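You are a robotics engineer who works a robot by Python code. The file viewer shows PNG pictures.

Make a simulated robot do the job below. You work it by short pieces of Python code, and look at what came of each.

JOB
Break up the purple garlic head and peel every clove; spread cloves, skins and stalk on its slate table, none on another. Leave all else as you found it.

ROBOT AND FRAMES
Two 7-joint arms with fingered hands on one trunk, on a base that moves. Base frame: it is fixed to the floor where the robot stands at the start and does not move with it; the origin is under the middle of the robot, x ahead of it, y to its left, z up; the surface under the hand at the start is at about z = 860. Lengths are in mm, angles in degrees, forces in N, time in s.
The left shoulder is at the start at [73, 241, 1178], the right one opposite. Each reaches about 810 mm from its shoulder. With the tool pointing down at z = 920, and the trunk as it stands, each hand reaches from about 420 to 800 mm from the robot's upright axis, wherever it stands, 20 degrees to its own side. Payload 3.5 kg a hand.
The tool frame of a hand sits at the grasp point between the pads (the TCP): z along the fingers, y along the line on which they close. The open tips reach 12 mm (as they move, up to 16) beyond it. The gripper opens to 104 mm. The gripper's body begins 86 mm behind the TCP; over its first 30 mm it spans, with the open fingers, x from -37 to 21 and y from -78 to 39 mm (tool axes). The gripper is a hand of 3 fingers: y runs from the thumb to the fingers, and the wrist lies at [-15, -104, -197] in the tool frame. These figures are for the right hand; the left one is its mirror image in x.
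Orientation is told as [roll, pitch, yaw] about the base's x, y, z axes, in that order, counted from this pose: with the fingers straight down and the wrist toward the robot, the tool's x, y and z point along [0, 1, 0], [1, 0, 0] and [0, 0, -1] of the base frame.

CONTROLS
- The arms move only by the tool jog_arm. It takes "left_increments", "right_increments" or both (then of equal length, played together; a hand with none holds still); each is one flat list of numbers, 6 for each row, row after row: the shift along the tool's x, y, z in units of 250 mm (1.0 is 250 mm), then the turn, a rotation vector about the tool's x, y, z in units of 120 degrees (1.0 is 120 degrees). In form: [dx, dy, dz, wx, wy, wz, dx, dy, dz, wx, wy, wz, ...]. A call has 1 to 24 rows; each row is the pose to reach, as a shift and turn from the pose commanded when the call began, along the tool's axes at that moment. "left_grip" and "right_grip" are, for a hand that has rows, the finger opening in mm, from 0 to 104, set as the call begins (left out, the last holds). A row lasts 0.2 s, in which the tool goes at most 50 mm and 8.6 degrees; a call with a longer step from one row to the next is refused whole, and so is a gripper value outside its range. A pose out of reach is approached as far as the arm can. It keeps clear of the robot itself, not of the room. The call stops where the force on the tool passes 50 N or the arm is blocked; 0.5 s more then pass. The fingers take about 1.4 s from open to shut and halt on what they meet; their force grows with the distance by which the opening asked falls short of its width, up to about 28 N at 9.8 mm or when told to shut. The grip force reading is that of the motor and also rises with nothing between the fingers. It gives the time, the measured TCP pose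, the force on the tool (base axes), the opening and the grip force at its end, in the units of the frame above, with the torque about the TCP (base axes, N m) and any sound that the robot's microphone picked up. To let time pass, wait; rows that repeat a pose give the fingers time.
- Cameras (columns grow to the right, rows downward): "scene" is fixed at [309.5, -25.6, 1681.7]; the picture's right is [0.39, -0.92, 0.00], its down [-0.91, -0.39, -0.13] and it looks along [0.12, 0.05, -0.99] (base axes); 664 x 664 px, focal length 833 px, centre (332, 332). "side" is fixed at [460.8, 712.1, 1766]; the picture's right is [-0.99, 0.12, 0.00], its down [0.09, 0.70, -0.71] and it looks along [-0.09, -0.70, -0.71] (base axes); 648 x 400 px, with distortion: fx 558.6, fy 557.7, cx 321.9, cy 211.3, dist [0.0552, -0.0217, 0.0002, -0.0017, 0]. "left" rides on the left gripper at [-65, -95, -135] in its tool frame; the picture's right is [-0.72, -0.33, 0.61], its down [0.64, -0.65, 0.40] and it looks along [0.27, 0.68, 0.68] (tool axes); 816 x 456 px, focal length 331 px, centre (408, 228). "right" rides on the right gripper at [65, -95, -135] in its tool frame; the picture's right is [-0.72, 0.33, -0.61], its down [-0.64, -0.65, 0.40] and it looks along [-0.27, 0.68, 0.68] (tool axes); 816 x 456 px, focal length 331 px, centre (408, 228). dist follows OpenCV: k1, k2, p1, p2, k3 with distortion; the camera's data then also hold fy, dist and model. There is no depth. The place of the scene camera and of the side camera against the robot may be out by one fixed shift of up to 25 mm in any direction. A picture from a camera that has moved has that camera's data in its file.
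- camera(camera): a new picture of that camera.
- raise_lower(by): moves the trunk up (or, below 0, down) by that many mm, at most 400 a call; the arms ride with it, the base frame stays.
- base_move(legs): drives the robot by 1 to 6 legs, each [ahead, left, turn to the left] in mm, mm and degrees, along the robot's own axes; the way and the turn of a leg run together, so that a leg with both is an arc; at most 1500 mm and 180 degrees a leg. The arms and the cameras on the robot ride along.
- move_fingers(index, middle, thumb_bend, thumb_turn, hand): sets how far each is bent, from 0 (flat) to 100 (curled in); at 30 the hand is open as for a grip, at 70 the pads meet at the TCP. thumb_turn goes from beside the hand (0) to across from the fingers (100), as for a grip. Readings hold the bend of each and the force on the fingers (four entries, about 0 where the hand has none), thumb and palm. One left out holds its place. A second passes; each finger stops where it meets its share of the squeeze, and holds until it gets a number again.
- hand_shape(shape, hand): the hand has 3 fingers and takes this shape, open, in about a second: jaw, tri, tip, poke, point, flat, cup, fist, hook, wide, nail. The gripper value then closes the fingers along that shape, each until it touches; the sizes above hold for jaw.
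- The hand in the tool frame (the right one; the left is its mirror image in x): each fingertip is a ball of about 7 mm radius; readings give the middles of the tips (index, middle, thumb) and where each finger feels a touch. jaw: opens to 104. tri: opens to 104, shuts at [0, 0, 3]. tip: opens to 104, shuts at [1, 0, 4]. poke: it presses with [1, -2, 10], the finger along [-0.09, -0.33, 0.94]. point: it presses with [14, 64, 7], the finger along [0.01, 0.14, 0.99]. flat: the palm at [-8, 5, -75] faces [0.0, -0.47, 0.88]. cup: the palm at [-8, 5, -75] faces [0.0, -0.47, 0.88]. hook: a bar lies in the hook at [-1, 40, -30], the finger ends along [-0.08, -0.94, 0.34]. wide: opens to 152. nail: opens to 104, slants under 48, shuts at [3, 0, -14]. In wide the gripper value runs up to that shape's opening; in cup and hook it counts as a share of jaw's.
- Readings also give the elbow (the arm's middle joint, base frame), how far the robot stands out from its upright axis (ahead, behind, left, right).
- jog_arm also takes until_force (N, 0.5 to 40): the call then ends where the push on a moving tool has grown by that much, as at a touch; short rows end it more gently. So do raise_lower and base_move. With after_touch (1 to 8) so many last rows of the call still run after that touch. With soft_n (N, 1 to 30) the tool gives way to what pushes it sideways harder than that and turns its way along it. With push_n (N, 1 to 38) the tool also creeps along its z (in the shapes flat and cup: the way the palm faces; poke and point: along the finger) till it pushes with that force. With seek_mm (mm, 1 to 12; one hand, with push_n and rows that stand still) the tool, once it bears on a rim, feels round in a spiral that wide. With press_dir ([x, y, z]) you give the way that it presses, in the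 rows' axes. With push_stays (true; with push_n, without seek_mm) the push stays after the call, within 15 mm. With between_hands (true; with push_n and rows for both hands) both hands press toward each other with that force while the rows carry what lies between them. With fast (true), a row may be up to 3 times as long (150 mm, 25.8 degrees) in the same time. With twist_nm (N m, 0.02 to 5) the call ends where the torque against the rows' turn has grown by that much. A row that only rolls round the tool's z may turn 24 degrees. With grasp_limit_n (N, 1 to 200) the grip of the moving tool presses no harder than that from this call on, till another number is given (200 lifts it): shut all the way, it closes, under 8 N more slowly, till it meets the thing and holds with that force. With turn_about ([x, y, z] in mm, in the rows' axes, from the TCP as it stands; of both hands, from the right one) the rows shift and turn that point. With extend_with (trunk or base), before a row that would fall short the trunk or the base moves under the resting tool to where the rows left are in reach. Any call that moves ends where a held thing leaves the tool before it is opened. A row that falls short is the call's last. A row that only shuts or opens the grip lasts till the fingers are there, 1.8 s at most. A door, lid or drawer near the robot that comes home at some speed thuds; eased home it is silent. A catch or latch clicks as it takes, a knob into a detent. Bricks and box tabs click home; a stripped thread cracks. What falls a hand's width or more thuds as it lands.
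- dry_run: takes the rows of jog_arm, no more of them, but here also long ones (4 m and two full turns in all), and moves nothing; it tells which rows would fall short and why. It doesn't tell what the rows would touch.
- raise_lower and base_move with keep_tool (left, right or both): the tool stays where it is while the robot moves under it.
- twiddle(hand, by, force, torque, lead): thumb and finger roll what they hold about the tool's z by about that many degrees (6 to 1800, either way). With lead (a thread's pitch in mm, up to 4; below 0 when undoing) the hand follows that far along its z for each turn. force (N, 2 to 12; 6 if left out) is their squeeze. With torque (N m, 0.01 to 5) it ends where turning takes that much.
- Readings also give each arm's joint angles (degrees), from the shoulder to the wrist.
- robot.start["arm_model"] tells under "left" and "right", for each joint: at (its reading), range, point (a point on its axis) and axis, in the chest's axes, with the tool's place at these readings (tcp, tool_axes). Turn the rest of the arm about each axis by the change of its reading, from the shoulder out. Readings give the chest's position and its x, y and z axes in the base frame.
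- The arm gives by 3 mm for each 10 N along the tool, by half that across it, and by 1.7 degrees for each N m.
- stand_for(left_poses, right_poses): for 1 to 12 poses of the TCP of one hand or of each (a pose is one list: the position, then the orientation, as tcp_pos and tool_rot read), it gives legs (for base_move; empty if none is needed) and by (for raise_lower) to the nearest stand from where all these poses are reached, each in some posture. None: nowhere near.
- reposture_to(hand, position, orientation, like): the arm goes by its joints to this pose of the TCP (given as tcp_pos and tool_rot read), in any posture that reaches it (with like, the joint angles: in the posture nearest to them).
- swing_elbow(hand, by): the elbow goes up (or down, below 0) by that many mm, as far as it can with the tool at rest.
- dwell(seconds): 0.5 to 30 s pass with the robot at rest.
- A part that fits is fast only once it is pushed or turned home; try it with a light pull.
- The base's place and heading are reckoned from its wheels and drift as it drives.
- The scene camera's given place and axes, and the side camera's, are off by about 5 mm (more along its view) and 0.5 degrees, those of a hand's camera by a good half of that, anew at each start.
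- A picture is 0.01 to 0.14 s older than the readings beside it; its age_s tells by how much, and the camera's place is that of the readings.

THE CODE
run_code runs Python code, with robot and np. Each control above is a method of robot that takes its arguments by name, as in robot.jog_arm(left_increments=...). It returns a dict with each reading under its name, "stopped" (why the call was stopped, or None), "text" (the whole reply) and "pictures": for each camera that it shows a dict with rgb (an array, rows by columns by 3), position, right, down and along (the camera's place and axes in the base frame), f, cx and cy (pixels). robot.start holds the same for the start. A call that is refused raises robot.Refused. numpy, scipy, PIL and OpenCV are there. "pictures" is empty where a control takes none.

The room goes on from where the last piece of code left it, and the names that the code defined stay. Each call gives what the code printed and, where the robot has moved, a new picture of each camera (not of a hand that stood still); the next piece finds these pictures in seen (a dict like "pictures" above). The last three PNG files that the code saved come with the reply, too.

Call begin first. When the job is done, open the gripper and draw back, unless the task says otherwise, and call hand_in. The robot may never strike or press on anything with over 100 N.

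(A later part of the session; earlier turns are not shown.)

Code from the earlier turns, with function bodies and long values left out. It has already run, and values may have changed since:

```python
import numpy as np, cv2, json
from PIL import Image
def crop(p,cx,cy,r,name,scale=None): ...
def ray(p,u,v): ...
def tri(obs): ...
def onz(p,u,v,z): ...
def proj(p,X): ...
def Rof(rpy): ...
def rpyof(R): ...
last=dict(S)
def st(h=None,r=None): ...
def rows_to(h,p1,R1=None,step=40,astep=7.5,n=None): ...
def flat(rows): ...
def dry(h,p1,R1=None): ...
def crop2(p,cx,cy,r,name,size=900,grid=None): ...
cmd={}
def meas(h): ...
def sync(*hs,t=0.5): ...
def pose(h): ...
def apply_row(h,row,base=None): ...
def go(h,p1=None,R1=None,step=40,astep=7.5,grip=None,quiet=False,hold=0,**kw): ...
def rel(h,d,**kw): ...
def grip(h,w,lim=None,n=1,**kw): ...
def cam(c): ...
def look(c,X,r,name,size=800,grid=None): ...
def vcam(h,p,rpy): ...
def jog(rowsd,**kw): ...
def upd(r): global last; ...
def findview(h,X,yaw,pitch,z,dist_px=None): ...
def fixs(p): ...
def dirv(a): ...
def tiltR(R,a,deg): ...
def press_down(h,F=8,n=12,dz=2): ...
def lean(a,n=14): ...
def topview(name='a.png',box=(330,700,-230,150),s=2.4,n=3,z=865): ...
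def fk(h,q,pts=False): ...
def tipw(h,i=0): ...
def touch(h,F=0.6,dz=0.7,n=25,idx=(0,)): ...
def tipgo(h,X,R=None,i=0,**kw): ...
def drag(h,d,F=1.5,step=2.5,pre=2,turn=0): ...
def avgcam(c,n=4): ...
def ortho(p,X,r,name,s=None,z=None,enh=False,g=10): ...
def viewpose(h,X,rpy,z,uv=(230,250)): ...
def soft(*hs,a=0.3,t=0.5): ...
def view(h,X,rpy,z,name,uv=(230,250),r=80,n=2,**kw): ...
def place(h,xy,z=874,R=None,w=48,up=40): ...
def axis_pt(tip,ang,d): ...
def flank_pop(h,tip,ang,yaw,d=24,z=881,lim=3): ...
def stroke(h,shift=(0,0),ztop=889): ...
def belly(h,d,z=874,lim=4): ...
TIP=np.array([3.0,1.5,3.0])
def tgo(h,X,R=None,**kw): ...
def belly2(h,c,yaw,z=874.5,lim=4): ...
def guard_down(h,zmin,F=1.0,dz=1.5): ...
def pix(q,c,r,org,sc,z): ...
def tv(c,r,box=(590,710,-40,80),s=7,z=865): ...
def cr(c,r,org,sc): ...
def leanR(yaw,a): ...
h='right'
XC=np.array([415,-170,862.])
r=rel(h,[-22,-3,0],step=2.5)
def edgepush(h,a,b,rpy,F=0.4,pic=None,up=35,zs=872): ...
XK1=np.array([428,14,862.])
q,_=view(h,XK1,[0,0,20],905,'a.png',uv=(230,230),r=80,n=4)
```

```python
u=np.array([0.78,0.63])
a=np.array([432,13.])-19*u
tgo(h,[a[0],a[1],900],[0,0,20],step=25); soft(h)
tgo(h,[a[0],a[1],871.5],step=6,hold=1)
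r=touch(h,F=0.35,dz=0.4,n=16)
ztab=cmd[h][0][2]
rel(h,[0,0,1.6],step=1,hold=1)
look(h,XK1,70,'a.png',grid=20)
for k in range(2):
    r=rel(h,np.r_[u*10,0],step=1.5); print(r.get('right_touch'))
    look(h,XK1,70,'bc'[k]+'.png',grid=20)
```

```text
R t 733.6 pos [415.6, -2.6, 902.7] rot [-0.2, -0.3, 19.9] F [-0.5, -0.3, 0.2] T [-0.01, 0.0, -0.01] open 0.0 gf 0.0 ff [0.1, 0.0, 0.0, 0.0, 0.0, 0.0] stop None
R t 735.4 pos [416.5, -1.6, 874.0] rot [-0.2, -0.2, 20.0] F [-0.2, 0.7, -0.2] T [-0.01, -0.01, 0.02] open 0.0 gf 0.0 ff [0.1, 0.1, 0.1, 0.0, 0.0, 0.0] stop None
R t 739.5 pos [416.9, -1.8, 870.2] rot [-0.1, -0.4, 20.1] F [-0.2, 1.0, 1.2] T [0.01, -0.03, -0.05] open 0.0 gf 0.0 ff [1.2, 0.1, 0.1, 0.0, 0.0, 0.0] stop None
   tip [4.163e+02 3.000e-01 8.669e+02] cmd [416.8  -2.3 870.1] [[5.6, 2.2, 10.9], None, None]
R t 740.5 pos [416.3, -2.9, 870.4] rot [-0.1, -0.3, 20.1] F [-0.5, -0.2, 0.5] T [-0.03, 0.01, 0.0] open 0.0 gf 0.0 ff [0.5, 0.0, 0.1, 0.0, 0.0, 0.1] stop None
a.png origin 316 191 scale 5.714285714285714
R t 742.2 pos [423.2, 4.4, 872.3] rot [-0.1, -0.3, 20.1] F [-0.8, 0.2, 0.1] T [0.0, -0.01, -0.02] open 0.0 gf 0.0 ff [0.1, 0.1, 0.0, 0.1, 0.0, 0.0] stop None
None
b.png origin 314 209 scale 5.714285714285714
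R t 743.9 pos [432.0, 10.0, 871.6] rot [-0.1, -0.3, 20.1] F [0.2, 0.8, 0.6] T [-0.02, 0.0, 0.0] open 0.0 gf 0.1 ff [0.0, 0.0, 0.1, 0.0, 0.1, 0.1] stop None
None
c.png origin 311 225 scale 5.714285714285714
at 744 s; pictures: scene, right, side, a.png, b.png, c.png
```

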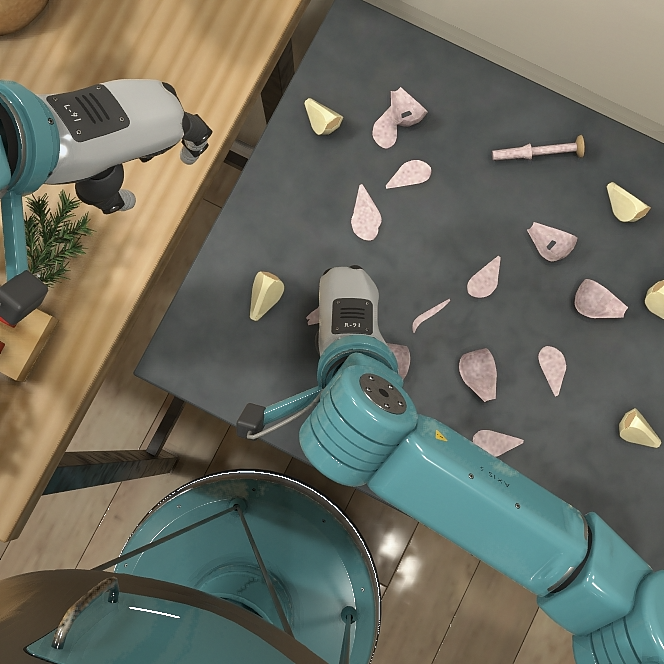

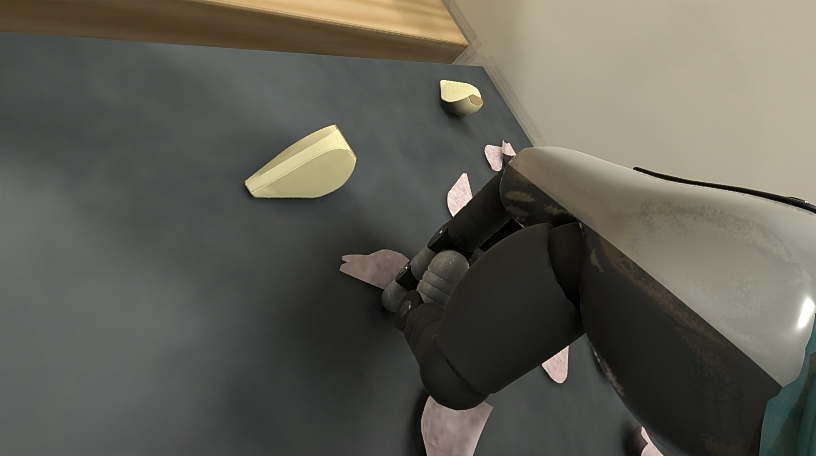

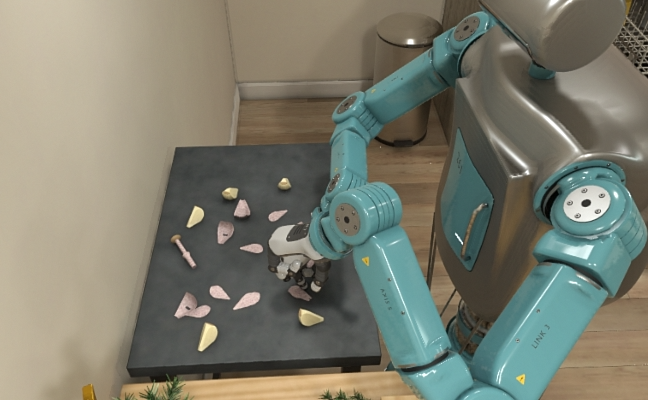

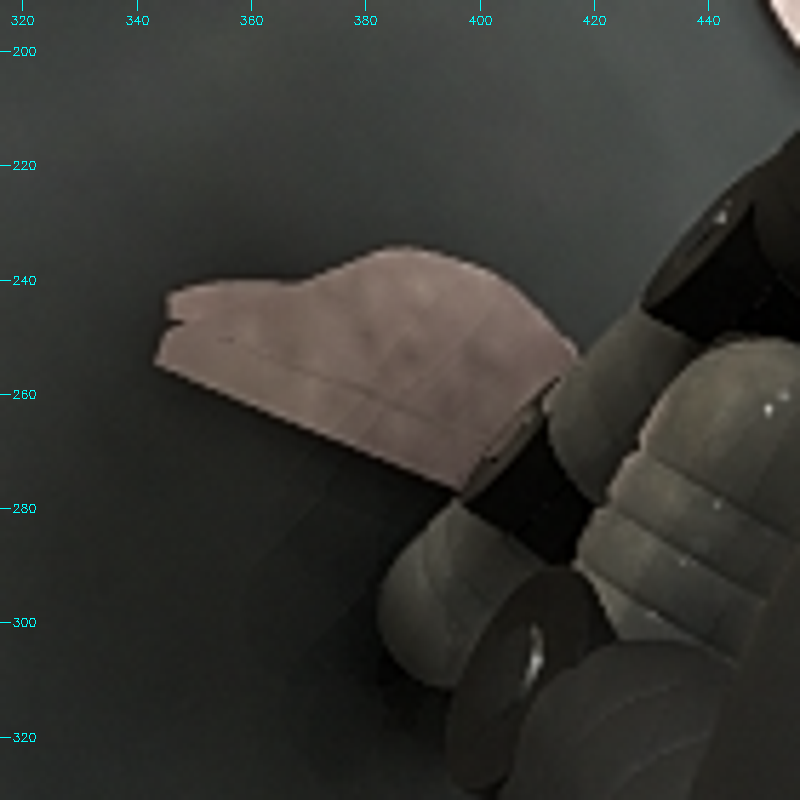

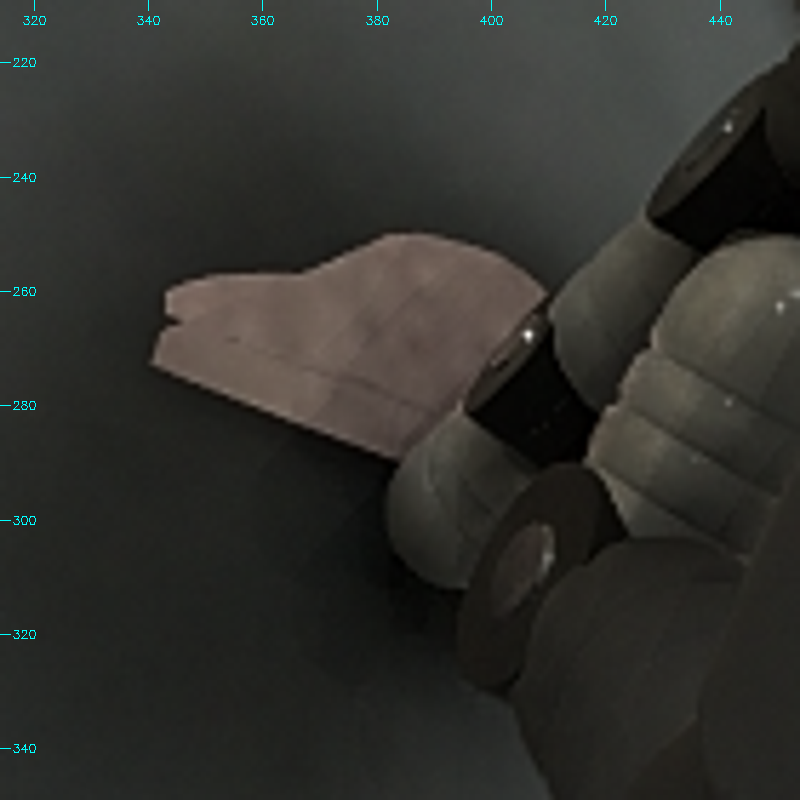

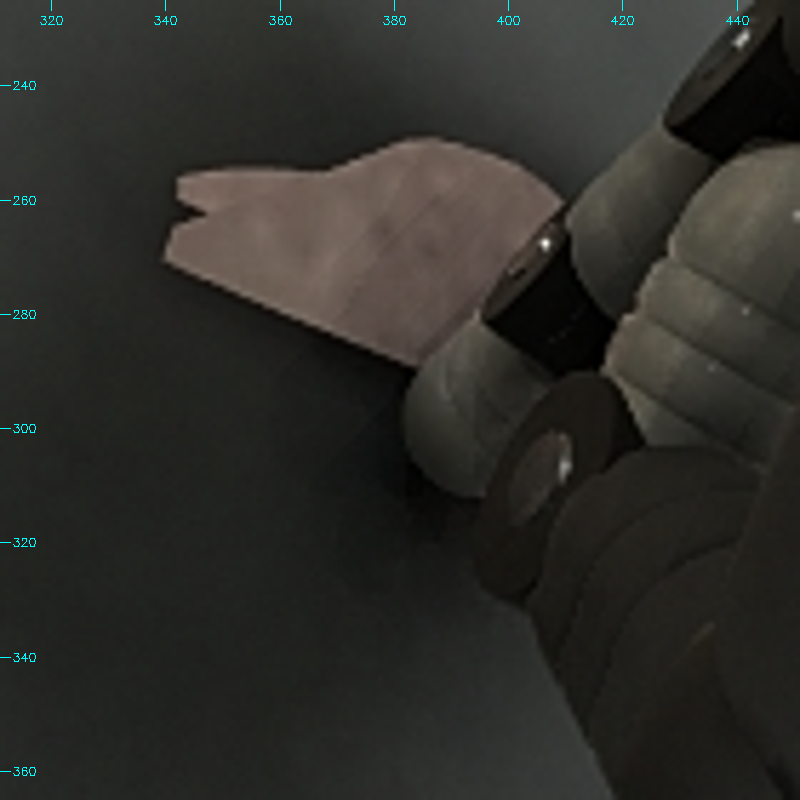

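```python
def strip(ims,name,cols=3):
    hh=ims[0].shape[0]; rows=[]
    ims=list(ims)
    while len(ims)%cols: ims.append(np.zeros_like(ims[0]))
    for i in range(0,len(ims),cols): rows.append(np.hstack(ims[i:i+cols]))
    Image.fromarray(np.vstack(rows)).save(name)
def snap(h,X,r=38,size=420,gain=1.8,label=''):
    q=avgcam(h,2); ortho(q,np.array(X,float),r,'_t.png',s=size/(2*r),z=862.5,enh=1.0,g=20)
    a=np.array(Image.open('_t.png')).astype(float); import os; os.remove('_t.png')
    a=np.clip(a*gain,0,255).astype(np.uint8)[:size-2,:size-2].copy()
    cv2.putText(a,label,(40,size-12),0,0.5,(255,255,0),1)
    return a
ims=[]
XK=[440,22,862]
for k in range(6):
    rel(h,[0,0,0.5],step=1,quiet=True)
    r=rel(h,np.r_[u*4,0],step=1.3); print(r.get('right_touch'))
    ims.append(snap(h,XK,label='z%.1f'%cmd[h][0][2]))
strip(ims,'a.png')
```

```text
R t 745.3 pos [435.5, 13.3, 872.5] rot [-0.1, -0.3, 20.1] F [0.1, -0.4, 1.6] T [-0.01, 0.0, 0.0] open 0.0 gf 0.1 ff [0.0, 0.0, 0.1, 0.1, 0.0, 0.0] stop None
None
R t 746.9 pos [438.3, 15.3, 872.3] rot [-0.1, -0.4, 20.1] F [-0.1, -0.2, -0.8] T [-0.04, -0.01, 0.02] open 0.0 gf 0.0 ff [0.1, 0.0, 0.0, 0.1, 0.0, 0.0] stop None
None
R t 748.4 pos [442.2, 18.1, 872.9] rot [-0.1, -0.3, 20.2] F [-0.6, 0.4, 0.0] T [0.0, -0.03, 0.01] open 0.0 gf 0.0 ff [0.0, 0.0, 0.0, 0.1, 0.1, 0.1] stop None
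None
R t 750.0 pos [444.6, 20.7, 873.3] rot [-0.1, -0.3, 20.1] F [0.1, 0.1, 0.1] T [-0.01, -0.02, 0.03] open 0.0 gf 0.0 ff [0.0, 0.0, 0.1, 0.0, 0.0, 0.1] stop None
None
R t 751.7 pos [447.7, 23.6, 873.9] rot [-0.1, -0.4, 20.2] F [-0.1, 0.2, -0.3] T [0.01, 0.0, 0.0] open 0.0 gf 0.0 ff [0.0, 0.0, 0.0, 0.0, 0.0, 0.0] stop None
None
R t 753.0 pos [450.1, 24.9, 873.8] rot [-0.1, -0.2, 20.1] F [-0.3, 0.2, 0.3] T [-0.02, -0.03, -0.01] open 0.0 gf 0.0 ff [0.1, 0.0, 0.0, 0.1, 0.0, 0.1] stop None
None
at 753 s; pictures: scene, right, side, a.png
```

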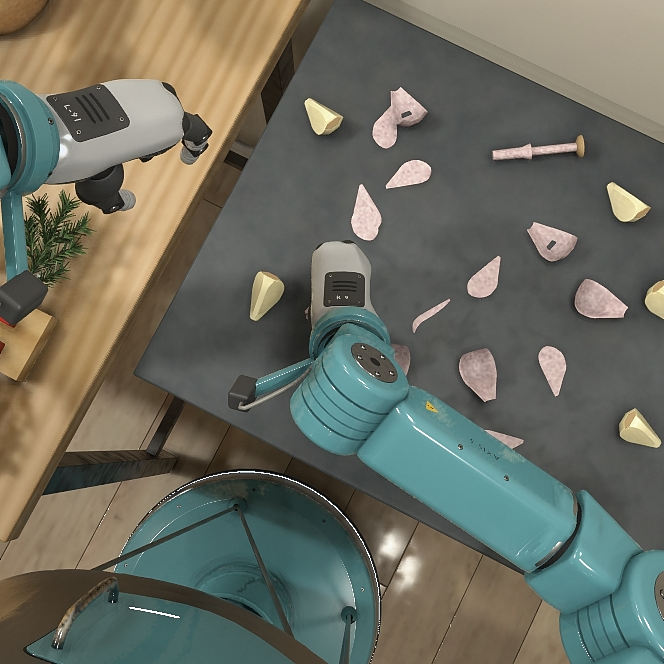

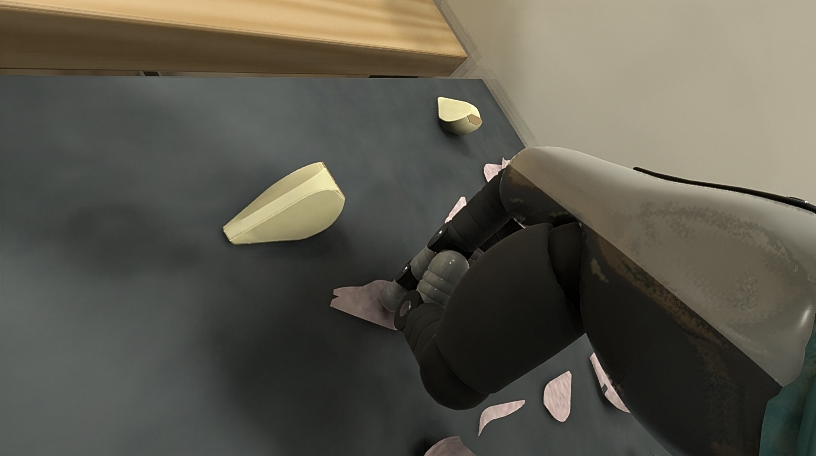

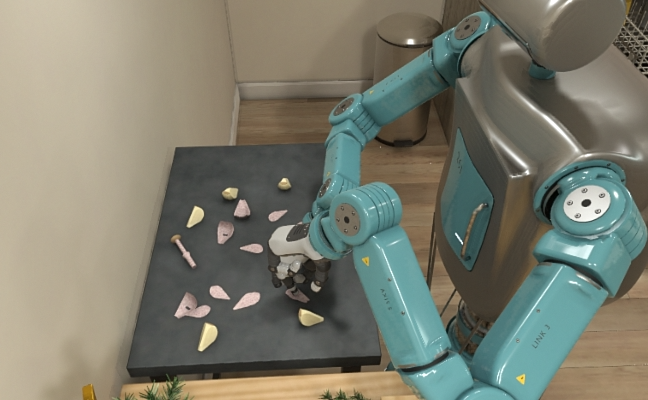

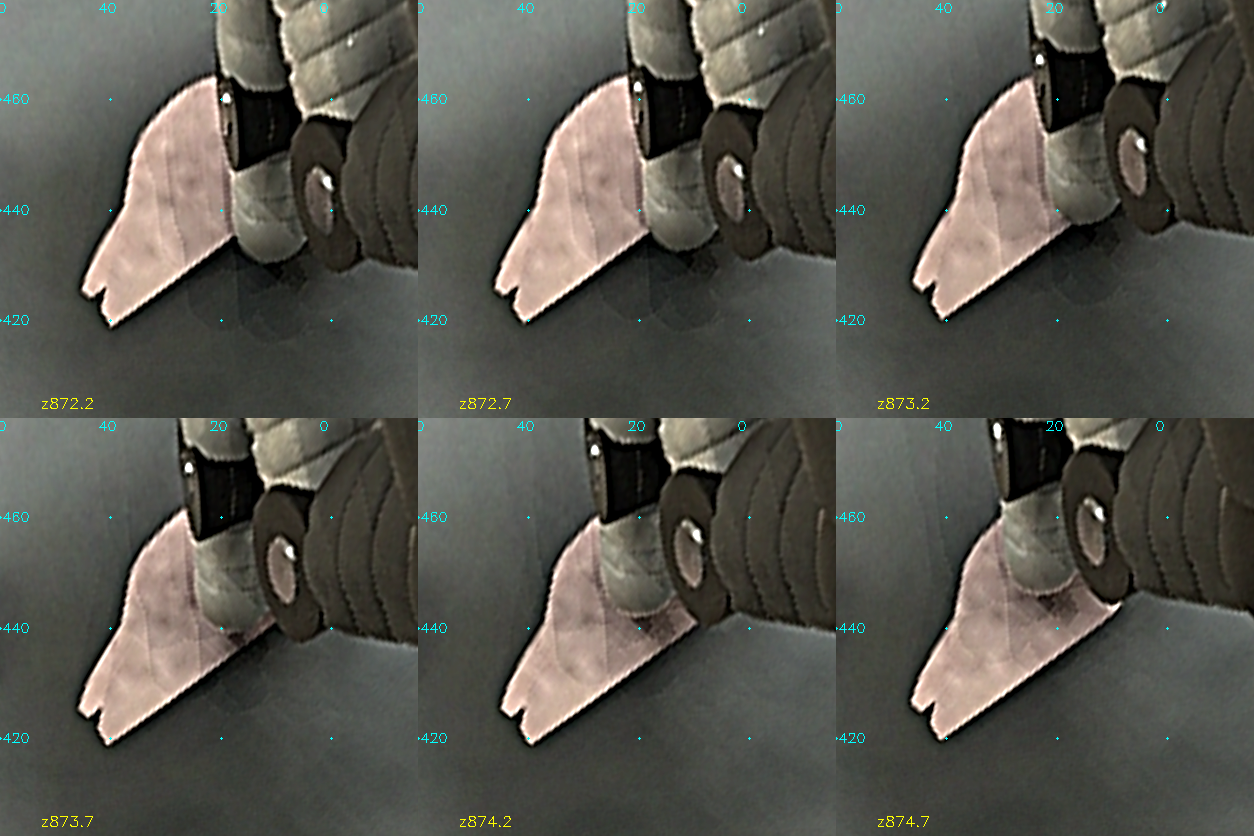

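```python
rel(h,[0,0,25],step=8)
XK1=np.array([443,25,862.])
q,_=view(h,XK1,[0,0,20],895,'a.png',uv=(200,230),r=80,n=4)
ortho(q,XK1,35,'b.png',enh=1.5,z=862.5)
print(q['position'])
```

```text
R t 754.2 pos [450.2, 25.2, 900.3] rot [-0.1, -0.4, 20.1] F [-0.2, -0.6, -0.6] T [0.04, 0.01, -0.02] open 0.0 gf 0.2 ff [0.0, 0.0, 0.1, 0.0, 0.0, 0.0] stop None
R t 755.5 pos [495.9, -55.4, 894.0] rot [-0.1, -0.4, 20.1] F [0.5, -0.4, 0.4] T [0.0, -0.02, 0.03] open 0.0 gf 0.0 ff [0.0, 0.0, 0.1, 0.1, 0.0, 0.1] stop None
a.png origin 117 149 scale 5.625
[ 382.9  -27.9 1028.2]
at 756 s; pictures: scene, right, side, a.png, b.png
```

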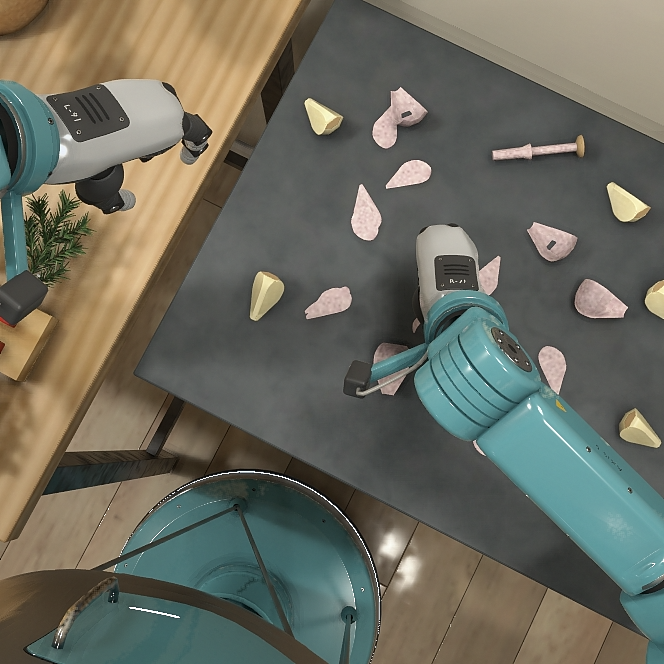

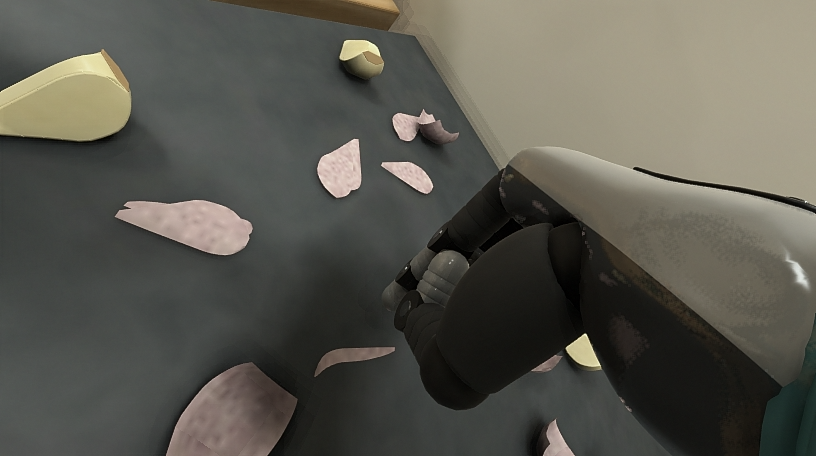

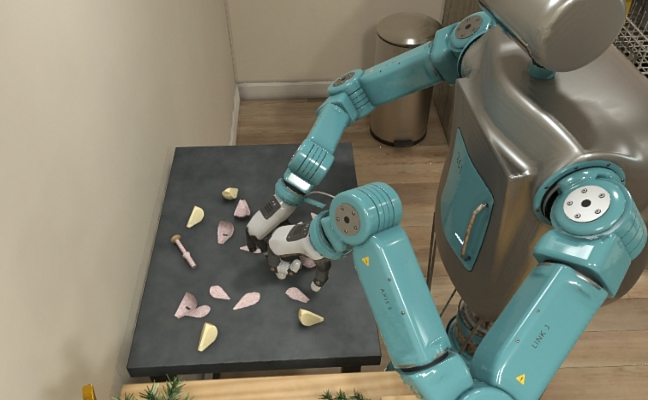

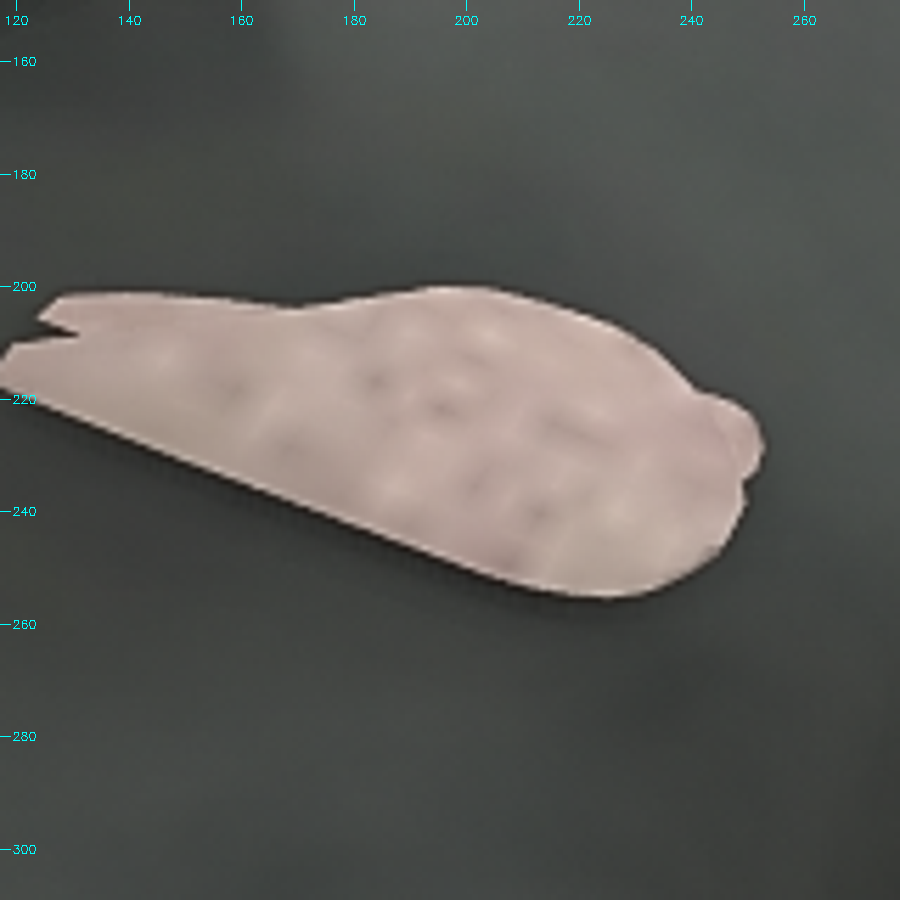

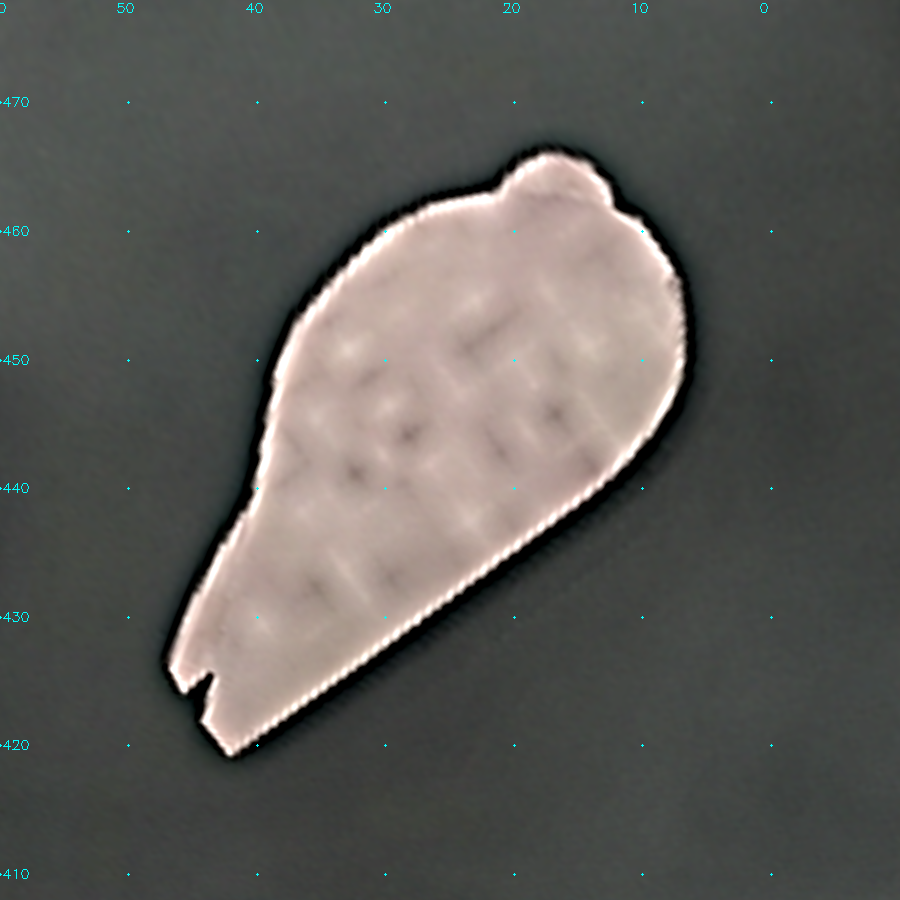

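```python
def clean(h,X,label='',rpy=[0,0,20],z=895,r=38,size=420):
    X=np.array(X,float)
    p=viewpose(h,X,rpy,z,(200,230)); 
    if cmd[h][0][2]<z-5: go(h,[cmd[h][0][0],cmd[h][0][1],z],None,step=8,quiet=True)
    go(h,p,rpy,step=25,quiet=True,hold=1)
    return snap(h,X,r=r,size=size,gain=1.15,label=label)
def topdrag(h,a,d,F=2,rpy=[0,0,20],step=2.5):
    tgo(h,[a[0],a[1],892],rpy,step=30,quiet=True); soft(h)
    tgo(h,[a[0],a[1],872],step=7,quiet=True,hold=1)
    touch(h,F=0.4,dz=0.5,n=14)
    drag(h,d,F=F,step=step,pre=3)
    z=cmd[h][0][2]; sync(h)
    rel(h,[0,0,22],step=6,quiet=True)
ims=[snap(h,XK1,gain=1.15,label='start')]
topdrag(h,(451,30),-u*16,F=2)
ims.append(clean(h,XK1,'drag1'))
topdrag(h,(450,29),-u*16,F=2,step=8)
ims.append(clean(h,XK1,'drag2 fast'))
strip(ims,'a.png')
```

```text
R t 761.8 pos [450.4, 27.2, 872.1] rot [-0.1, 0.1, 20.1] F [-0.4, 0.2, 2.9] T [0.03, 0.01, 0.0] open 0.0 gf 0.1 ff [1.7, 0.0, 0.0, 0.0, 0.1, 0.1] stop None
   tip [448.2  28.6 869.3] cmd [450.6  26.7 871. ] [[5.3, 3.6, 10.8], None, None]
R t 764.3 pos [437.2, 17.8, 872.1] rot [-0.1, 0.0, 20.0] F [1.5, -0.3, 2.4] T [0.03, -0.01, -0.02] open 0.0 gf 0.1 ff [2.7, 0.0, 0.1, 0.0, 0.0, 0.0] stop None
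   tip [435.   19.2 869.3] [[5.2, 3.3, 9.8], None, None]
R t 771.3 pos [449.5, 25.0, 871.6] rot [-0.1, 0.1, 20.1] F [-1.4, 0.5, 1.8] T [-0.01, 0.0, 0.01] open 0.0 gf 0.0 ff [1.7, 0.0, 0.0, 0.1, 0.0, 0.0] stop None
   tip [450.   27.1 868.9] cmd [449.6  25.7 873.5] [[4.7, 3.2, 10.7], None, None]
R t 773.1 pos [437.3, 13.9, 871.3] rot [-0.1, -0.1, 20.0] F [1.1, 2.2, 3.8] T [0.0, -0.01, -0.01] open 0.0 gf 0.1 ff [4.2, 0.0, 0.0, 0.1, 0.1, 0.0] stop None
   tip [437.8  16.  868.6] [[4.6, 3.1, 10.7], None, None]
at 776 s; pictures: scene, side, a.png
```

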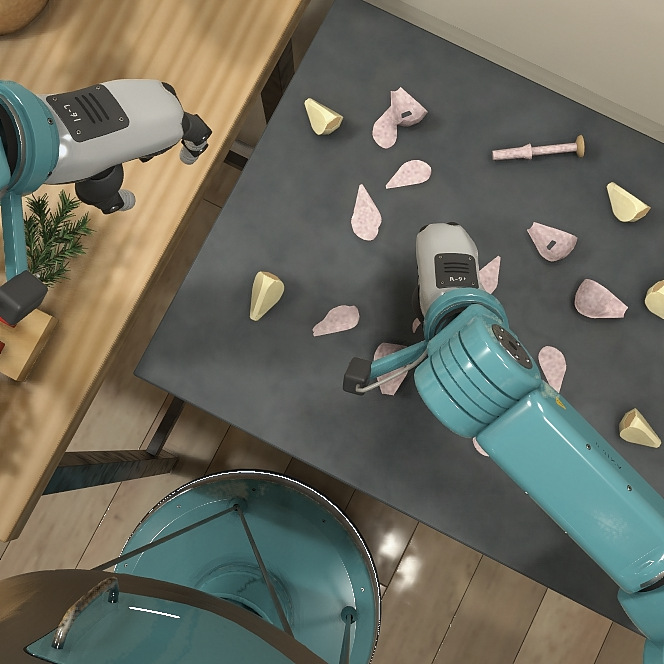

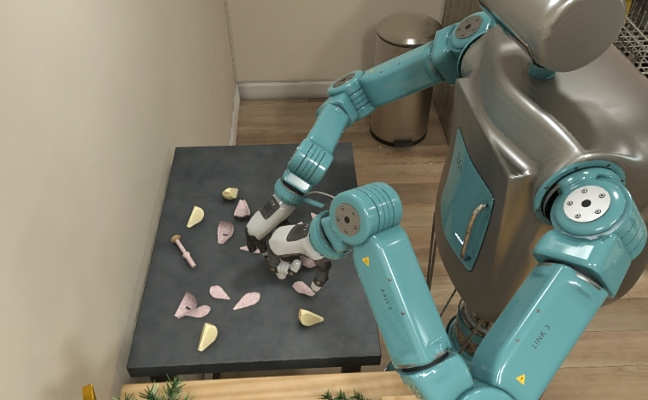

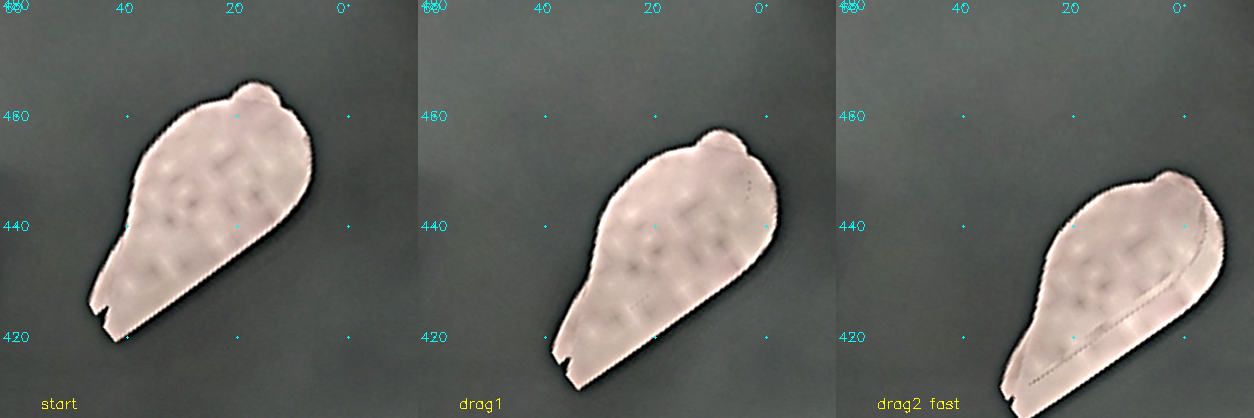

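```python
XK2=np.array([540,28,862.])
q,_=view(h,XK2,[0,0,20],895,'a.png',uv=(200,230),r=80,n=4)
ortho(q,XK2,35,'b.png',enh=1.5,z=862.5)
print(q['position'])
go(h,[560,-60,920],[0,0,50],step=25)
go(h,[600,10,905],[-30,0,70],step=15,astep=6,hold=1)
q=avgcam(h,4); q['rgb']=q['rgb'].astype(np.uint8); uu,vv=proj(q,XK2); crop2(q,uu,vv,110,'c.png'); print(q['position'])
```

```text
R t 777.4 pos [590.2, -51.7, 891.7] rot [0.1, 0.2, 19.9] F [-0.2, 0.0, 1.1] T [0.04, -0.02, 0.03] open 0.0 gf 0.0 ff [0.0, 0.0, 0.0, 0.1, 0.0, 0.1] stop None
a.png origin 124 147 scale 5.625
[ 478.4  -24.  1027.3]
R t 779.4 pos [560.0, -60.9, 918.0] rot [0.0, -0.3, 50.0] F [-0.2, -0.2, 0.1] T [-0.02, -0.01, 0.02] open 0.0 gf 0.1 ff [0.0, 0.0, 0.0, 0.0, 0.0, 0.1] stop None
R t 781.1 pos [600.0, 8.4, 902.9] rot [-29.9, -0.1, 69.8] F [1.0, -0.4, -0.2] T [-0.01, -0.02, 0.0] open 0.0 gf 0.0 ff [0.0, 0.0, 0.1, 0.1, 0.0, 0.0] stop None
c.png origin 161 95 scale 4.090909090909091
[452.3 -37.3 988.4]
at 781 s; pictures: scene, right, side, a.png, b.png, c.png
```

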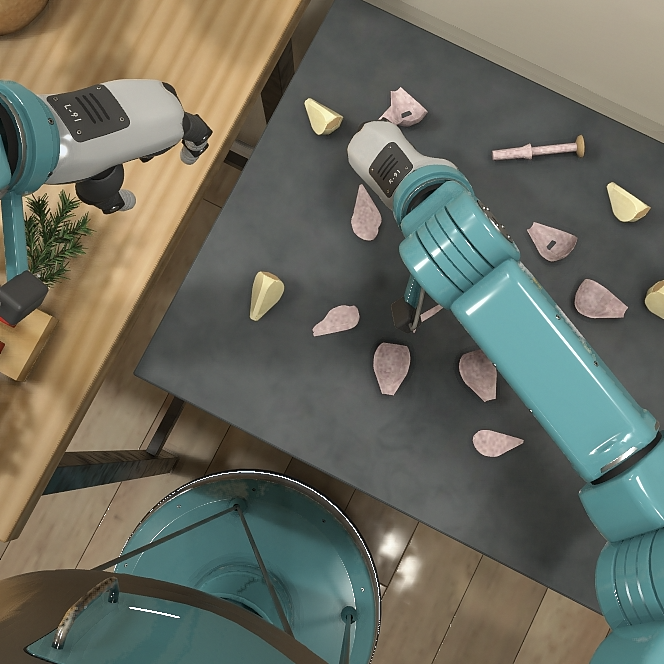

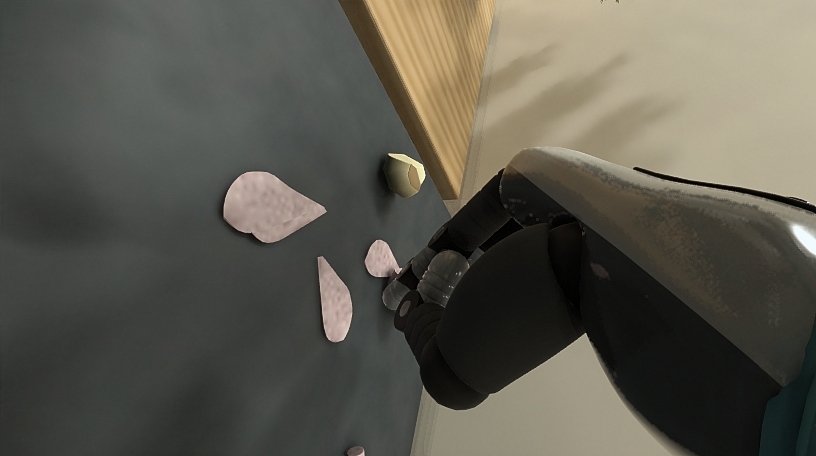

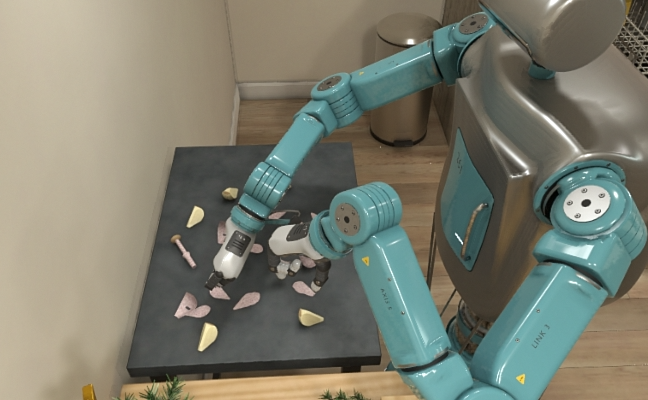

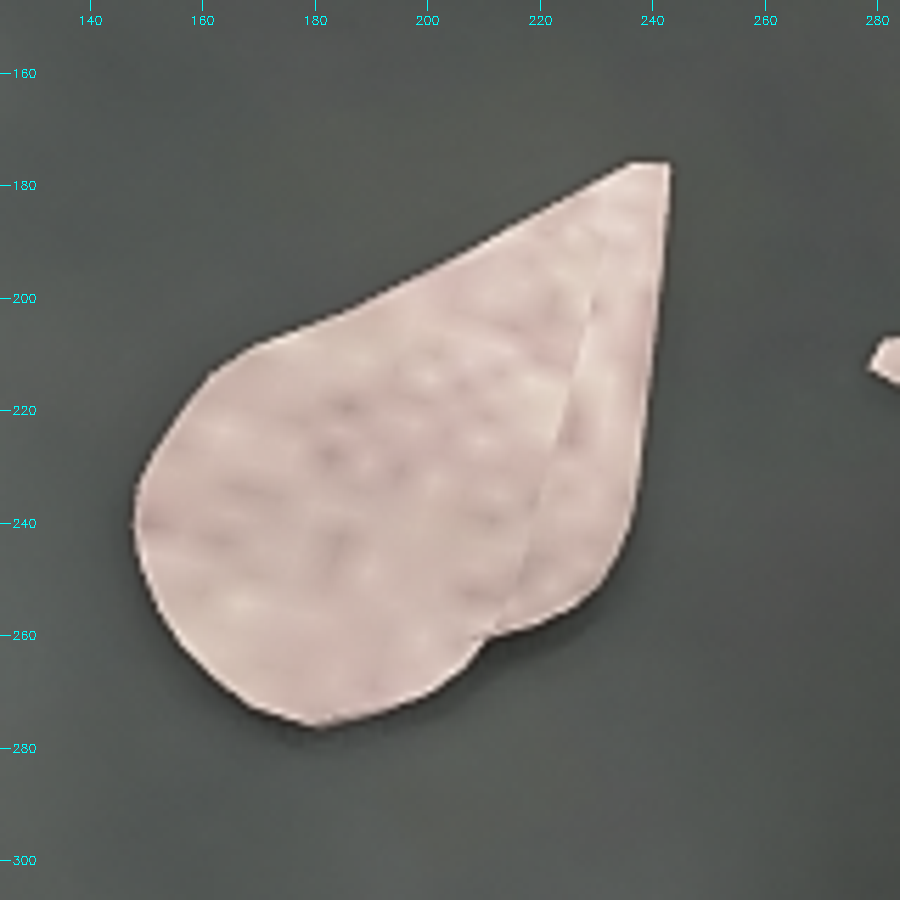

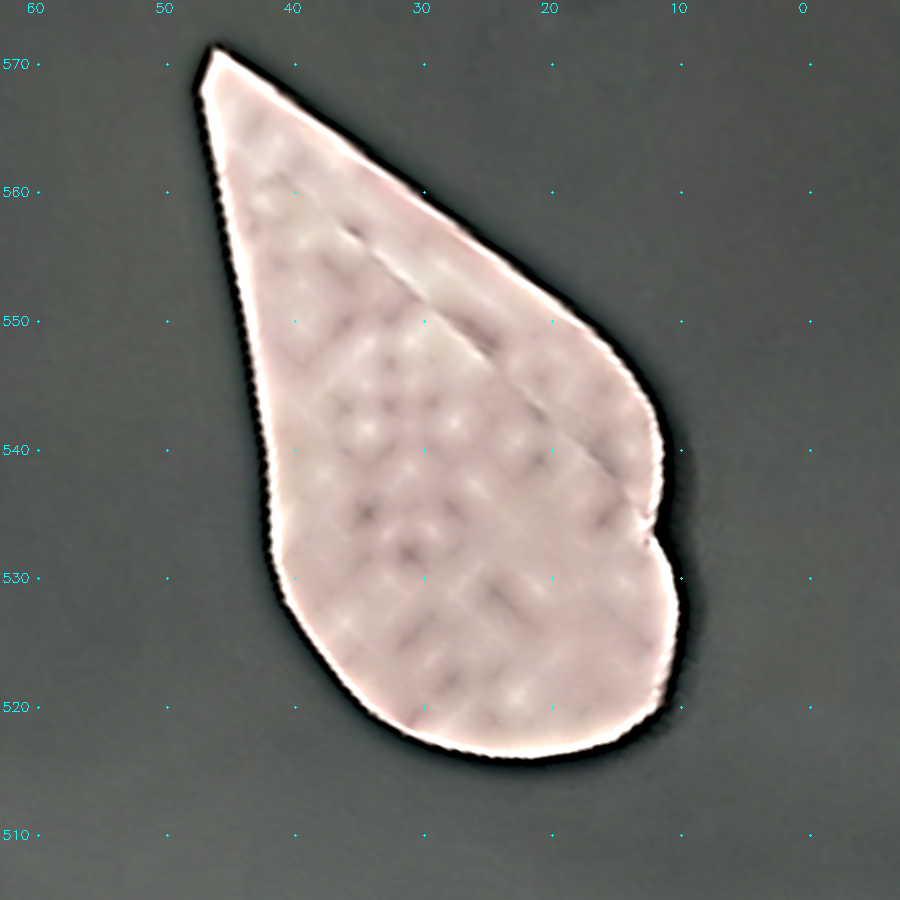

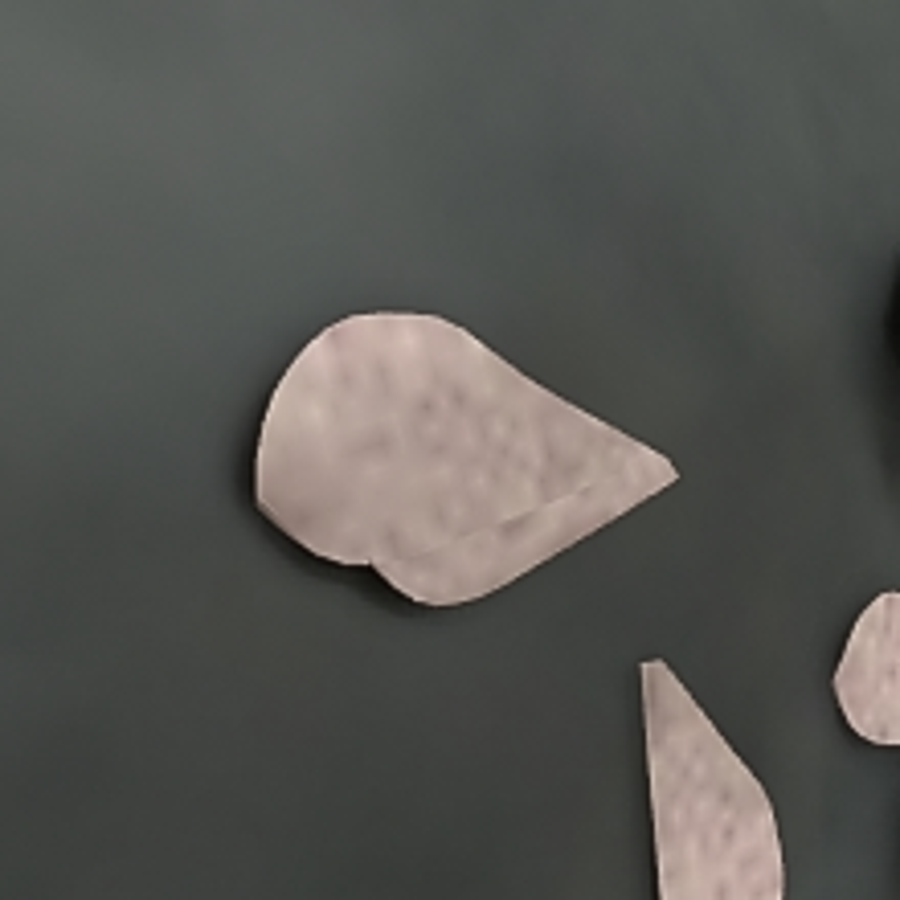

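```python
go(h,[560,-20,915],[0,0,20],step=20,astep=6); soft(h); soft(h)
q=cam(h); p_,R_=meas(h); print('tip px',proj(q,p_+R_@TIP), proj(q,p_+R_@np.array(last['right_fingertips'][0])),last['right_fingertips'])
a=np.array([546.5,16.5]); v2=np.array([-0.707,0.707])
tgo(h,[a[0],a[1],885],step=10,hold=1); soft(h)
tgo(h,[a[0],a[1],872],step=5,hold=1)
ims=[snap(h,XK2,label='above')]
r=touch(h,F=0.3,dz=0.4,n=16)
ims.append(snap(h,XK2,label='touch %.1f'%cmd[h][0][2]))
rel(h,[0,0,0.5],step=1,quiet=True)
for k in range(4):
    r=rel(h,np.r_[v2*4,0],step=1.3); print(r.get('right_touch'))
    ims.append(snap(h,XK2,label='z%.1f'%cmd[h][0][2]))
strip(ims,'a.png')
```

```text
R t 783.6 pos [560.8, -20.8, 914.5] rot [0.4, 0.2, 19.9] F [0.0, -0.2, 0.9] T [0.03, 0.01, 0.01] open 0.0 gf 0.0 ff [0.0, 0.1, 0.0, 0.1, 0.0, 0.0] stop None
tip px [392.44436906 287.85877208] [392.08074187 289.59415269] [[2.5, 0.9, 3.6], [-8.0, -4.3, -47.7], [6.3, -2.8, -41.0]]
R t 786.1 pos [546.2, 14.6, 888.8] rot [0.4, 0.2, 19.9] F [0.1, 0.3, -0.1] T [0.0, 0.02, -0.01] open 0.0 gf 0.0 ff [0.0, 0.0, 0.0, 0.0, 0.0, 0.0] stop None
R t 787.5 pos [545.6, 14.4, 874.6] rot [0.4, 0.1, 20.1] F [-0.5, 0.2, -0.2] T [-0.03, 0.02, -0.02] open 0.0 gf 0.1 ff [0.0, 0.0, 0.1, 0.0, 0.0, 0.0] stop None
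R t 789.5 pos [547.9, 12.5, 872.1] rot [0.4, 0.1, 19.9] F [0.4, -0.9, 1.4] T [-0.04, -0.01, -0.01] open 0.0 gf 0.1 ff [1.1, 0.0, 0.1, 0.0, 0.0, 0.1] stop None
   tip [547.9  15.2 868.5] cmd [546.1  13.2 873. ] [[5.7, 4.2, 10.8], None, None]
R t 791.1 pos [542.8, 15.7, 872.6] rot [0.4, 0.1, 20.2] F [0.0, -0.7, 0.2] T [0.01, 0.01, -0.03] open 0.0 gf 0.2 ff [0.0, 0.0, 0.0, 0.0, 0.0, 0.0] stop None
None
R t 792.5 pos [540.1, 18.1, 872.2] rot [0.4, 0.1, 20.2] F [0.0, -1.1, -0.5] T [-0.01, 0.02, -0.01] open 0.0 gf 0.1 ff [0.1, 0.1, 0.0, 0.0, 0.1, 0.0] stop None
None
R t 793.9 pos [535.8, 22.0, 872.7] rot [0.4, 0.2, 20.2] F [0.6, 0.1, -0.3] T [-0.05, -0.04, -0.01] open 0.0 gf 0.0 ff [0.0, 0.0, 0.1, 0.0, 0.0, 0.0] stop None
None
R t 795.4 pos [535.1, 23.7, 871.9] rot [0.4, 0.1, 20.2] F [0.0, 0.0, 0.1] T [-0.03, -0.03, -0.02] open 0.0 gf 0.0 ff [0.1, 0.1, 0.1, 0.1, 0.0, 0.0] stop None
None
at 795 s; pictures: scene, right, side, a.png
```

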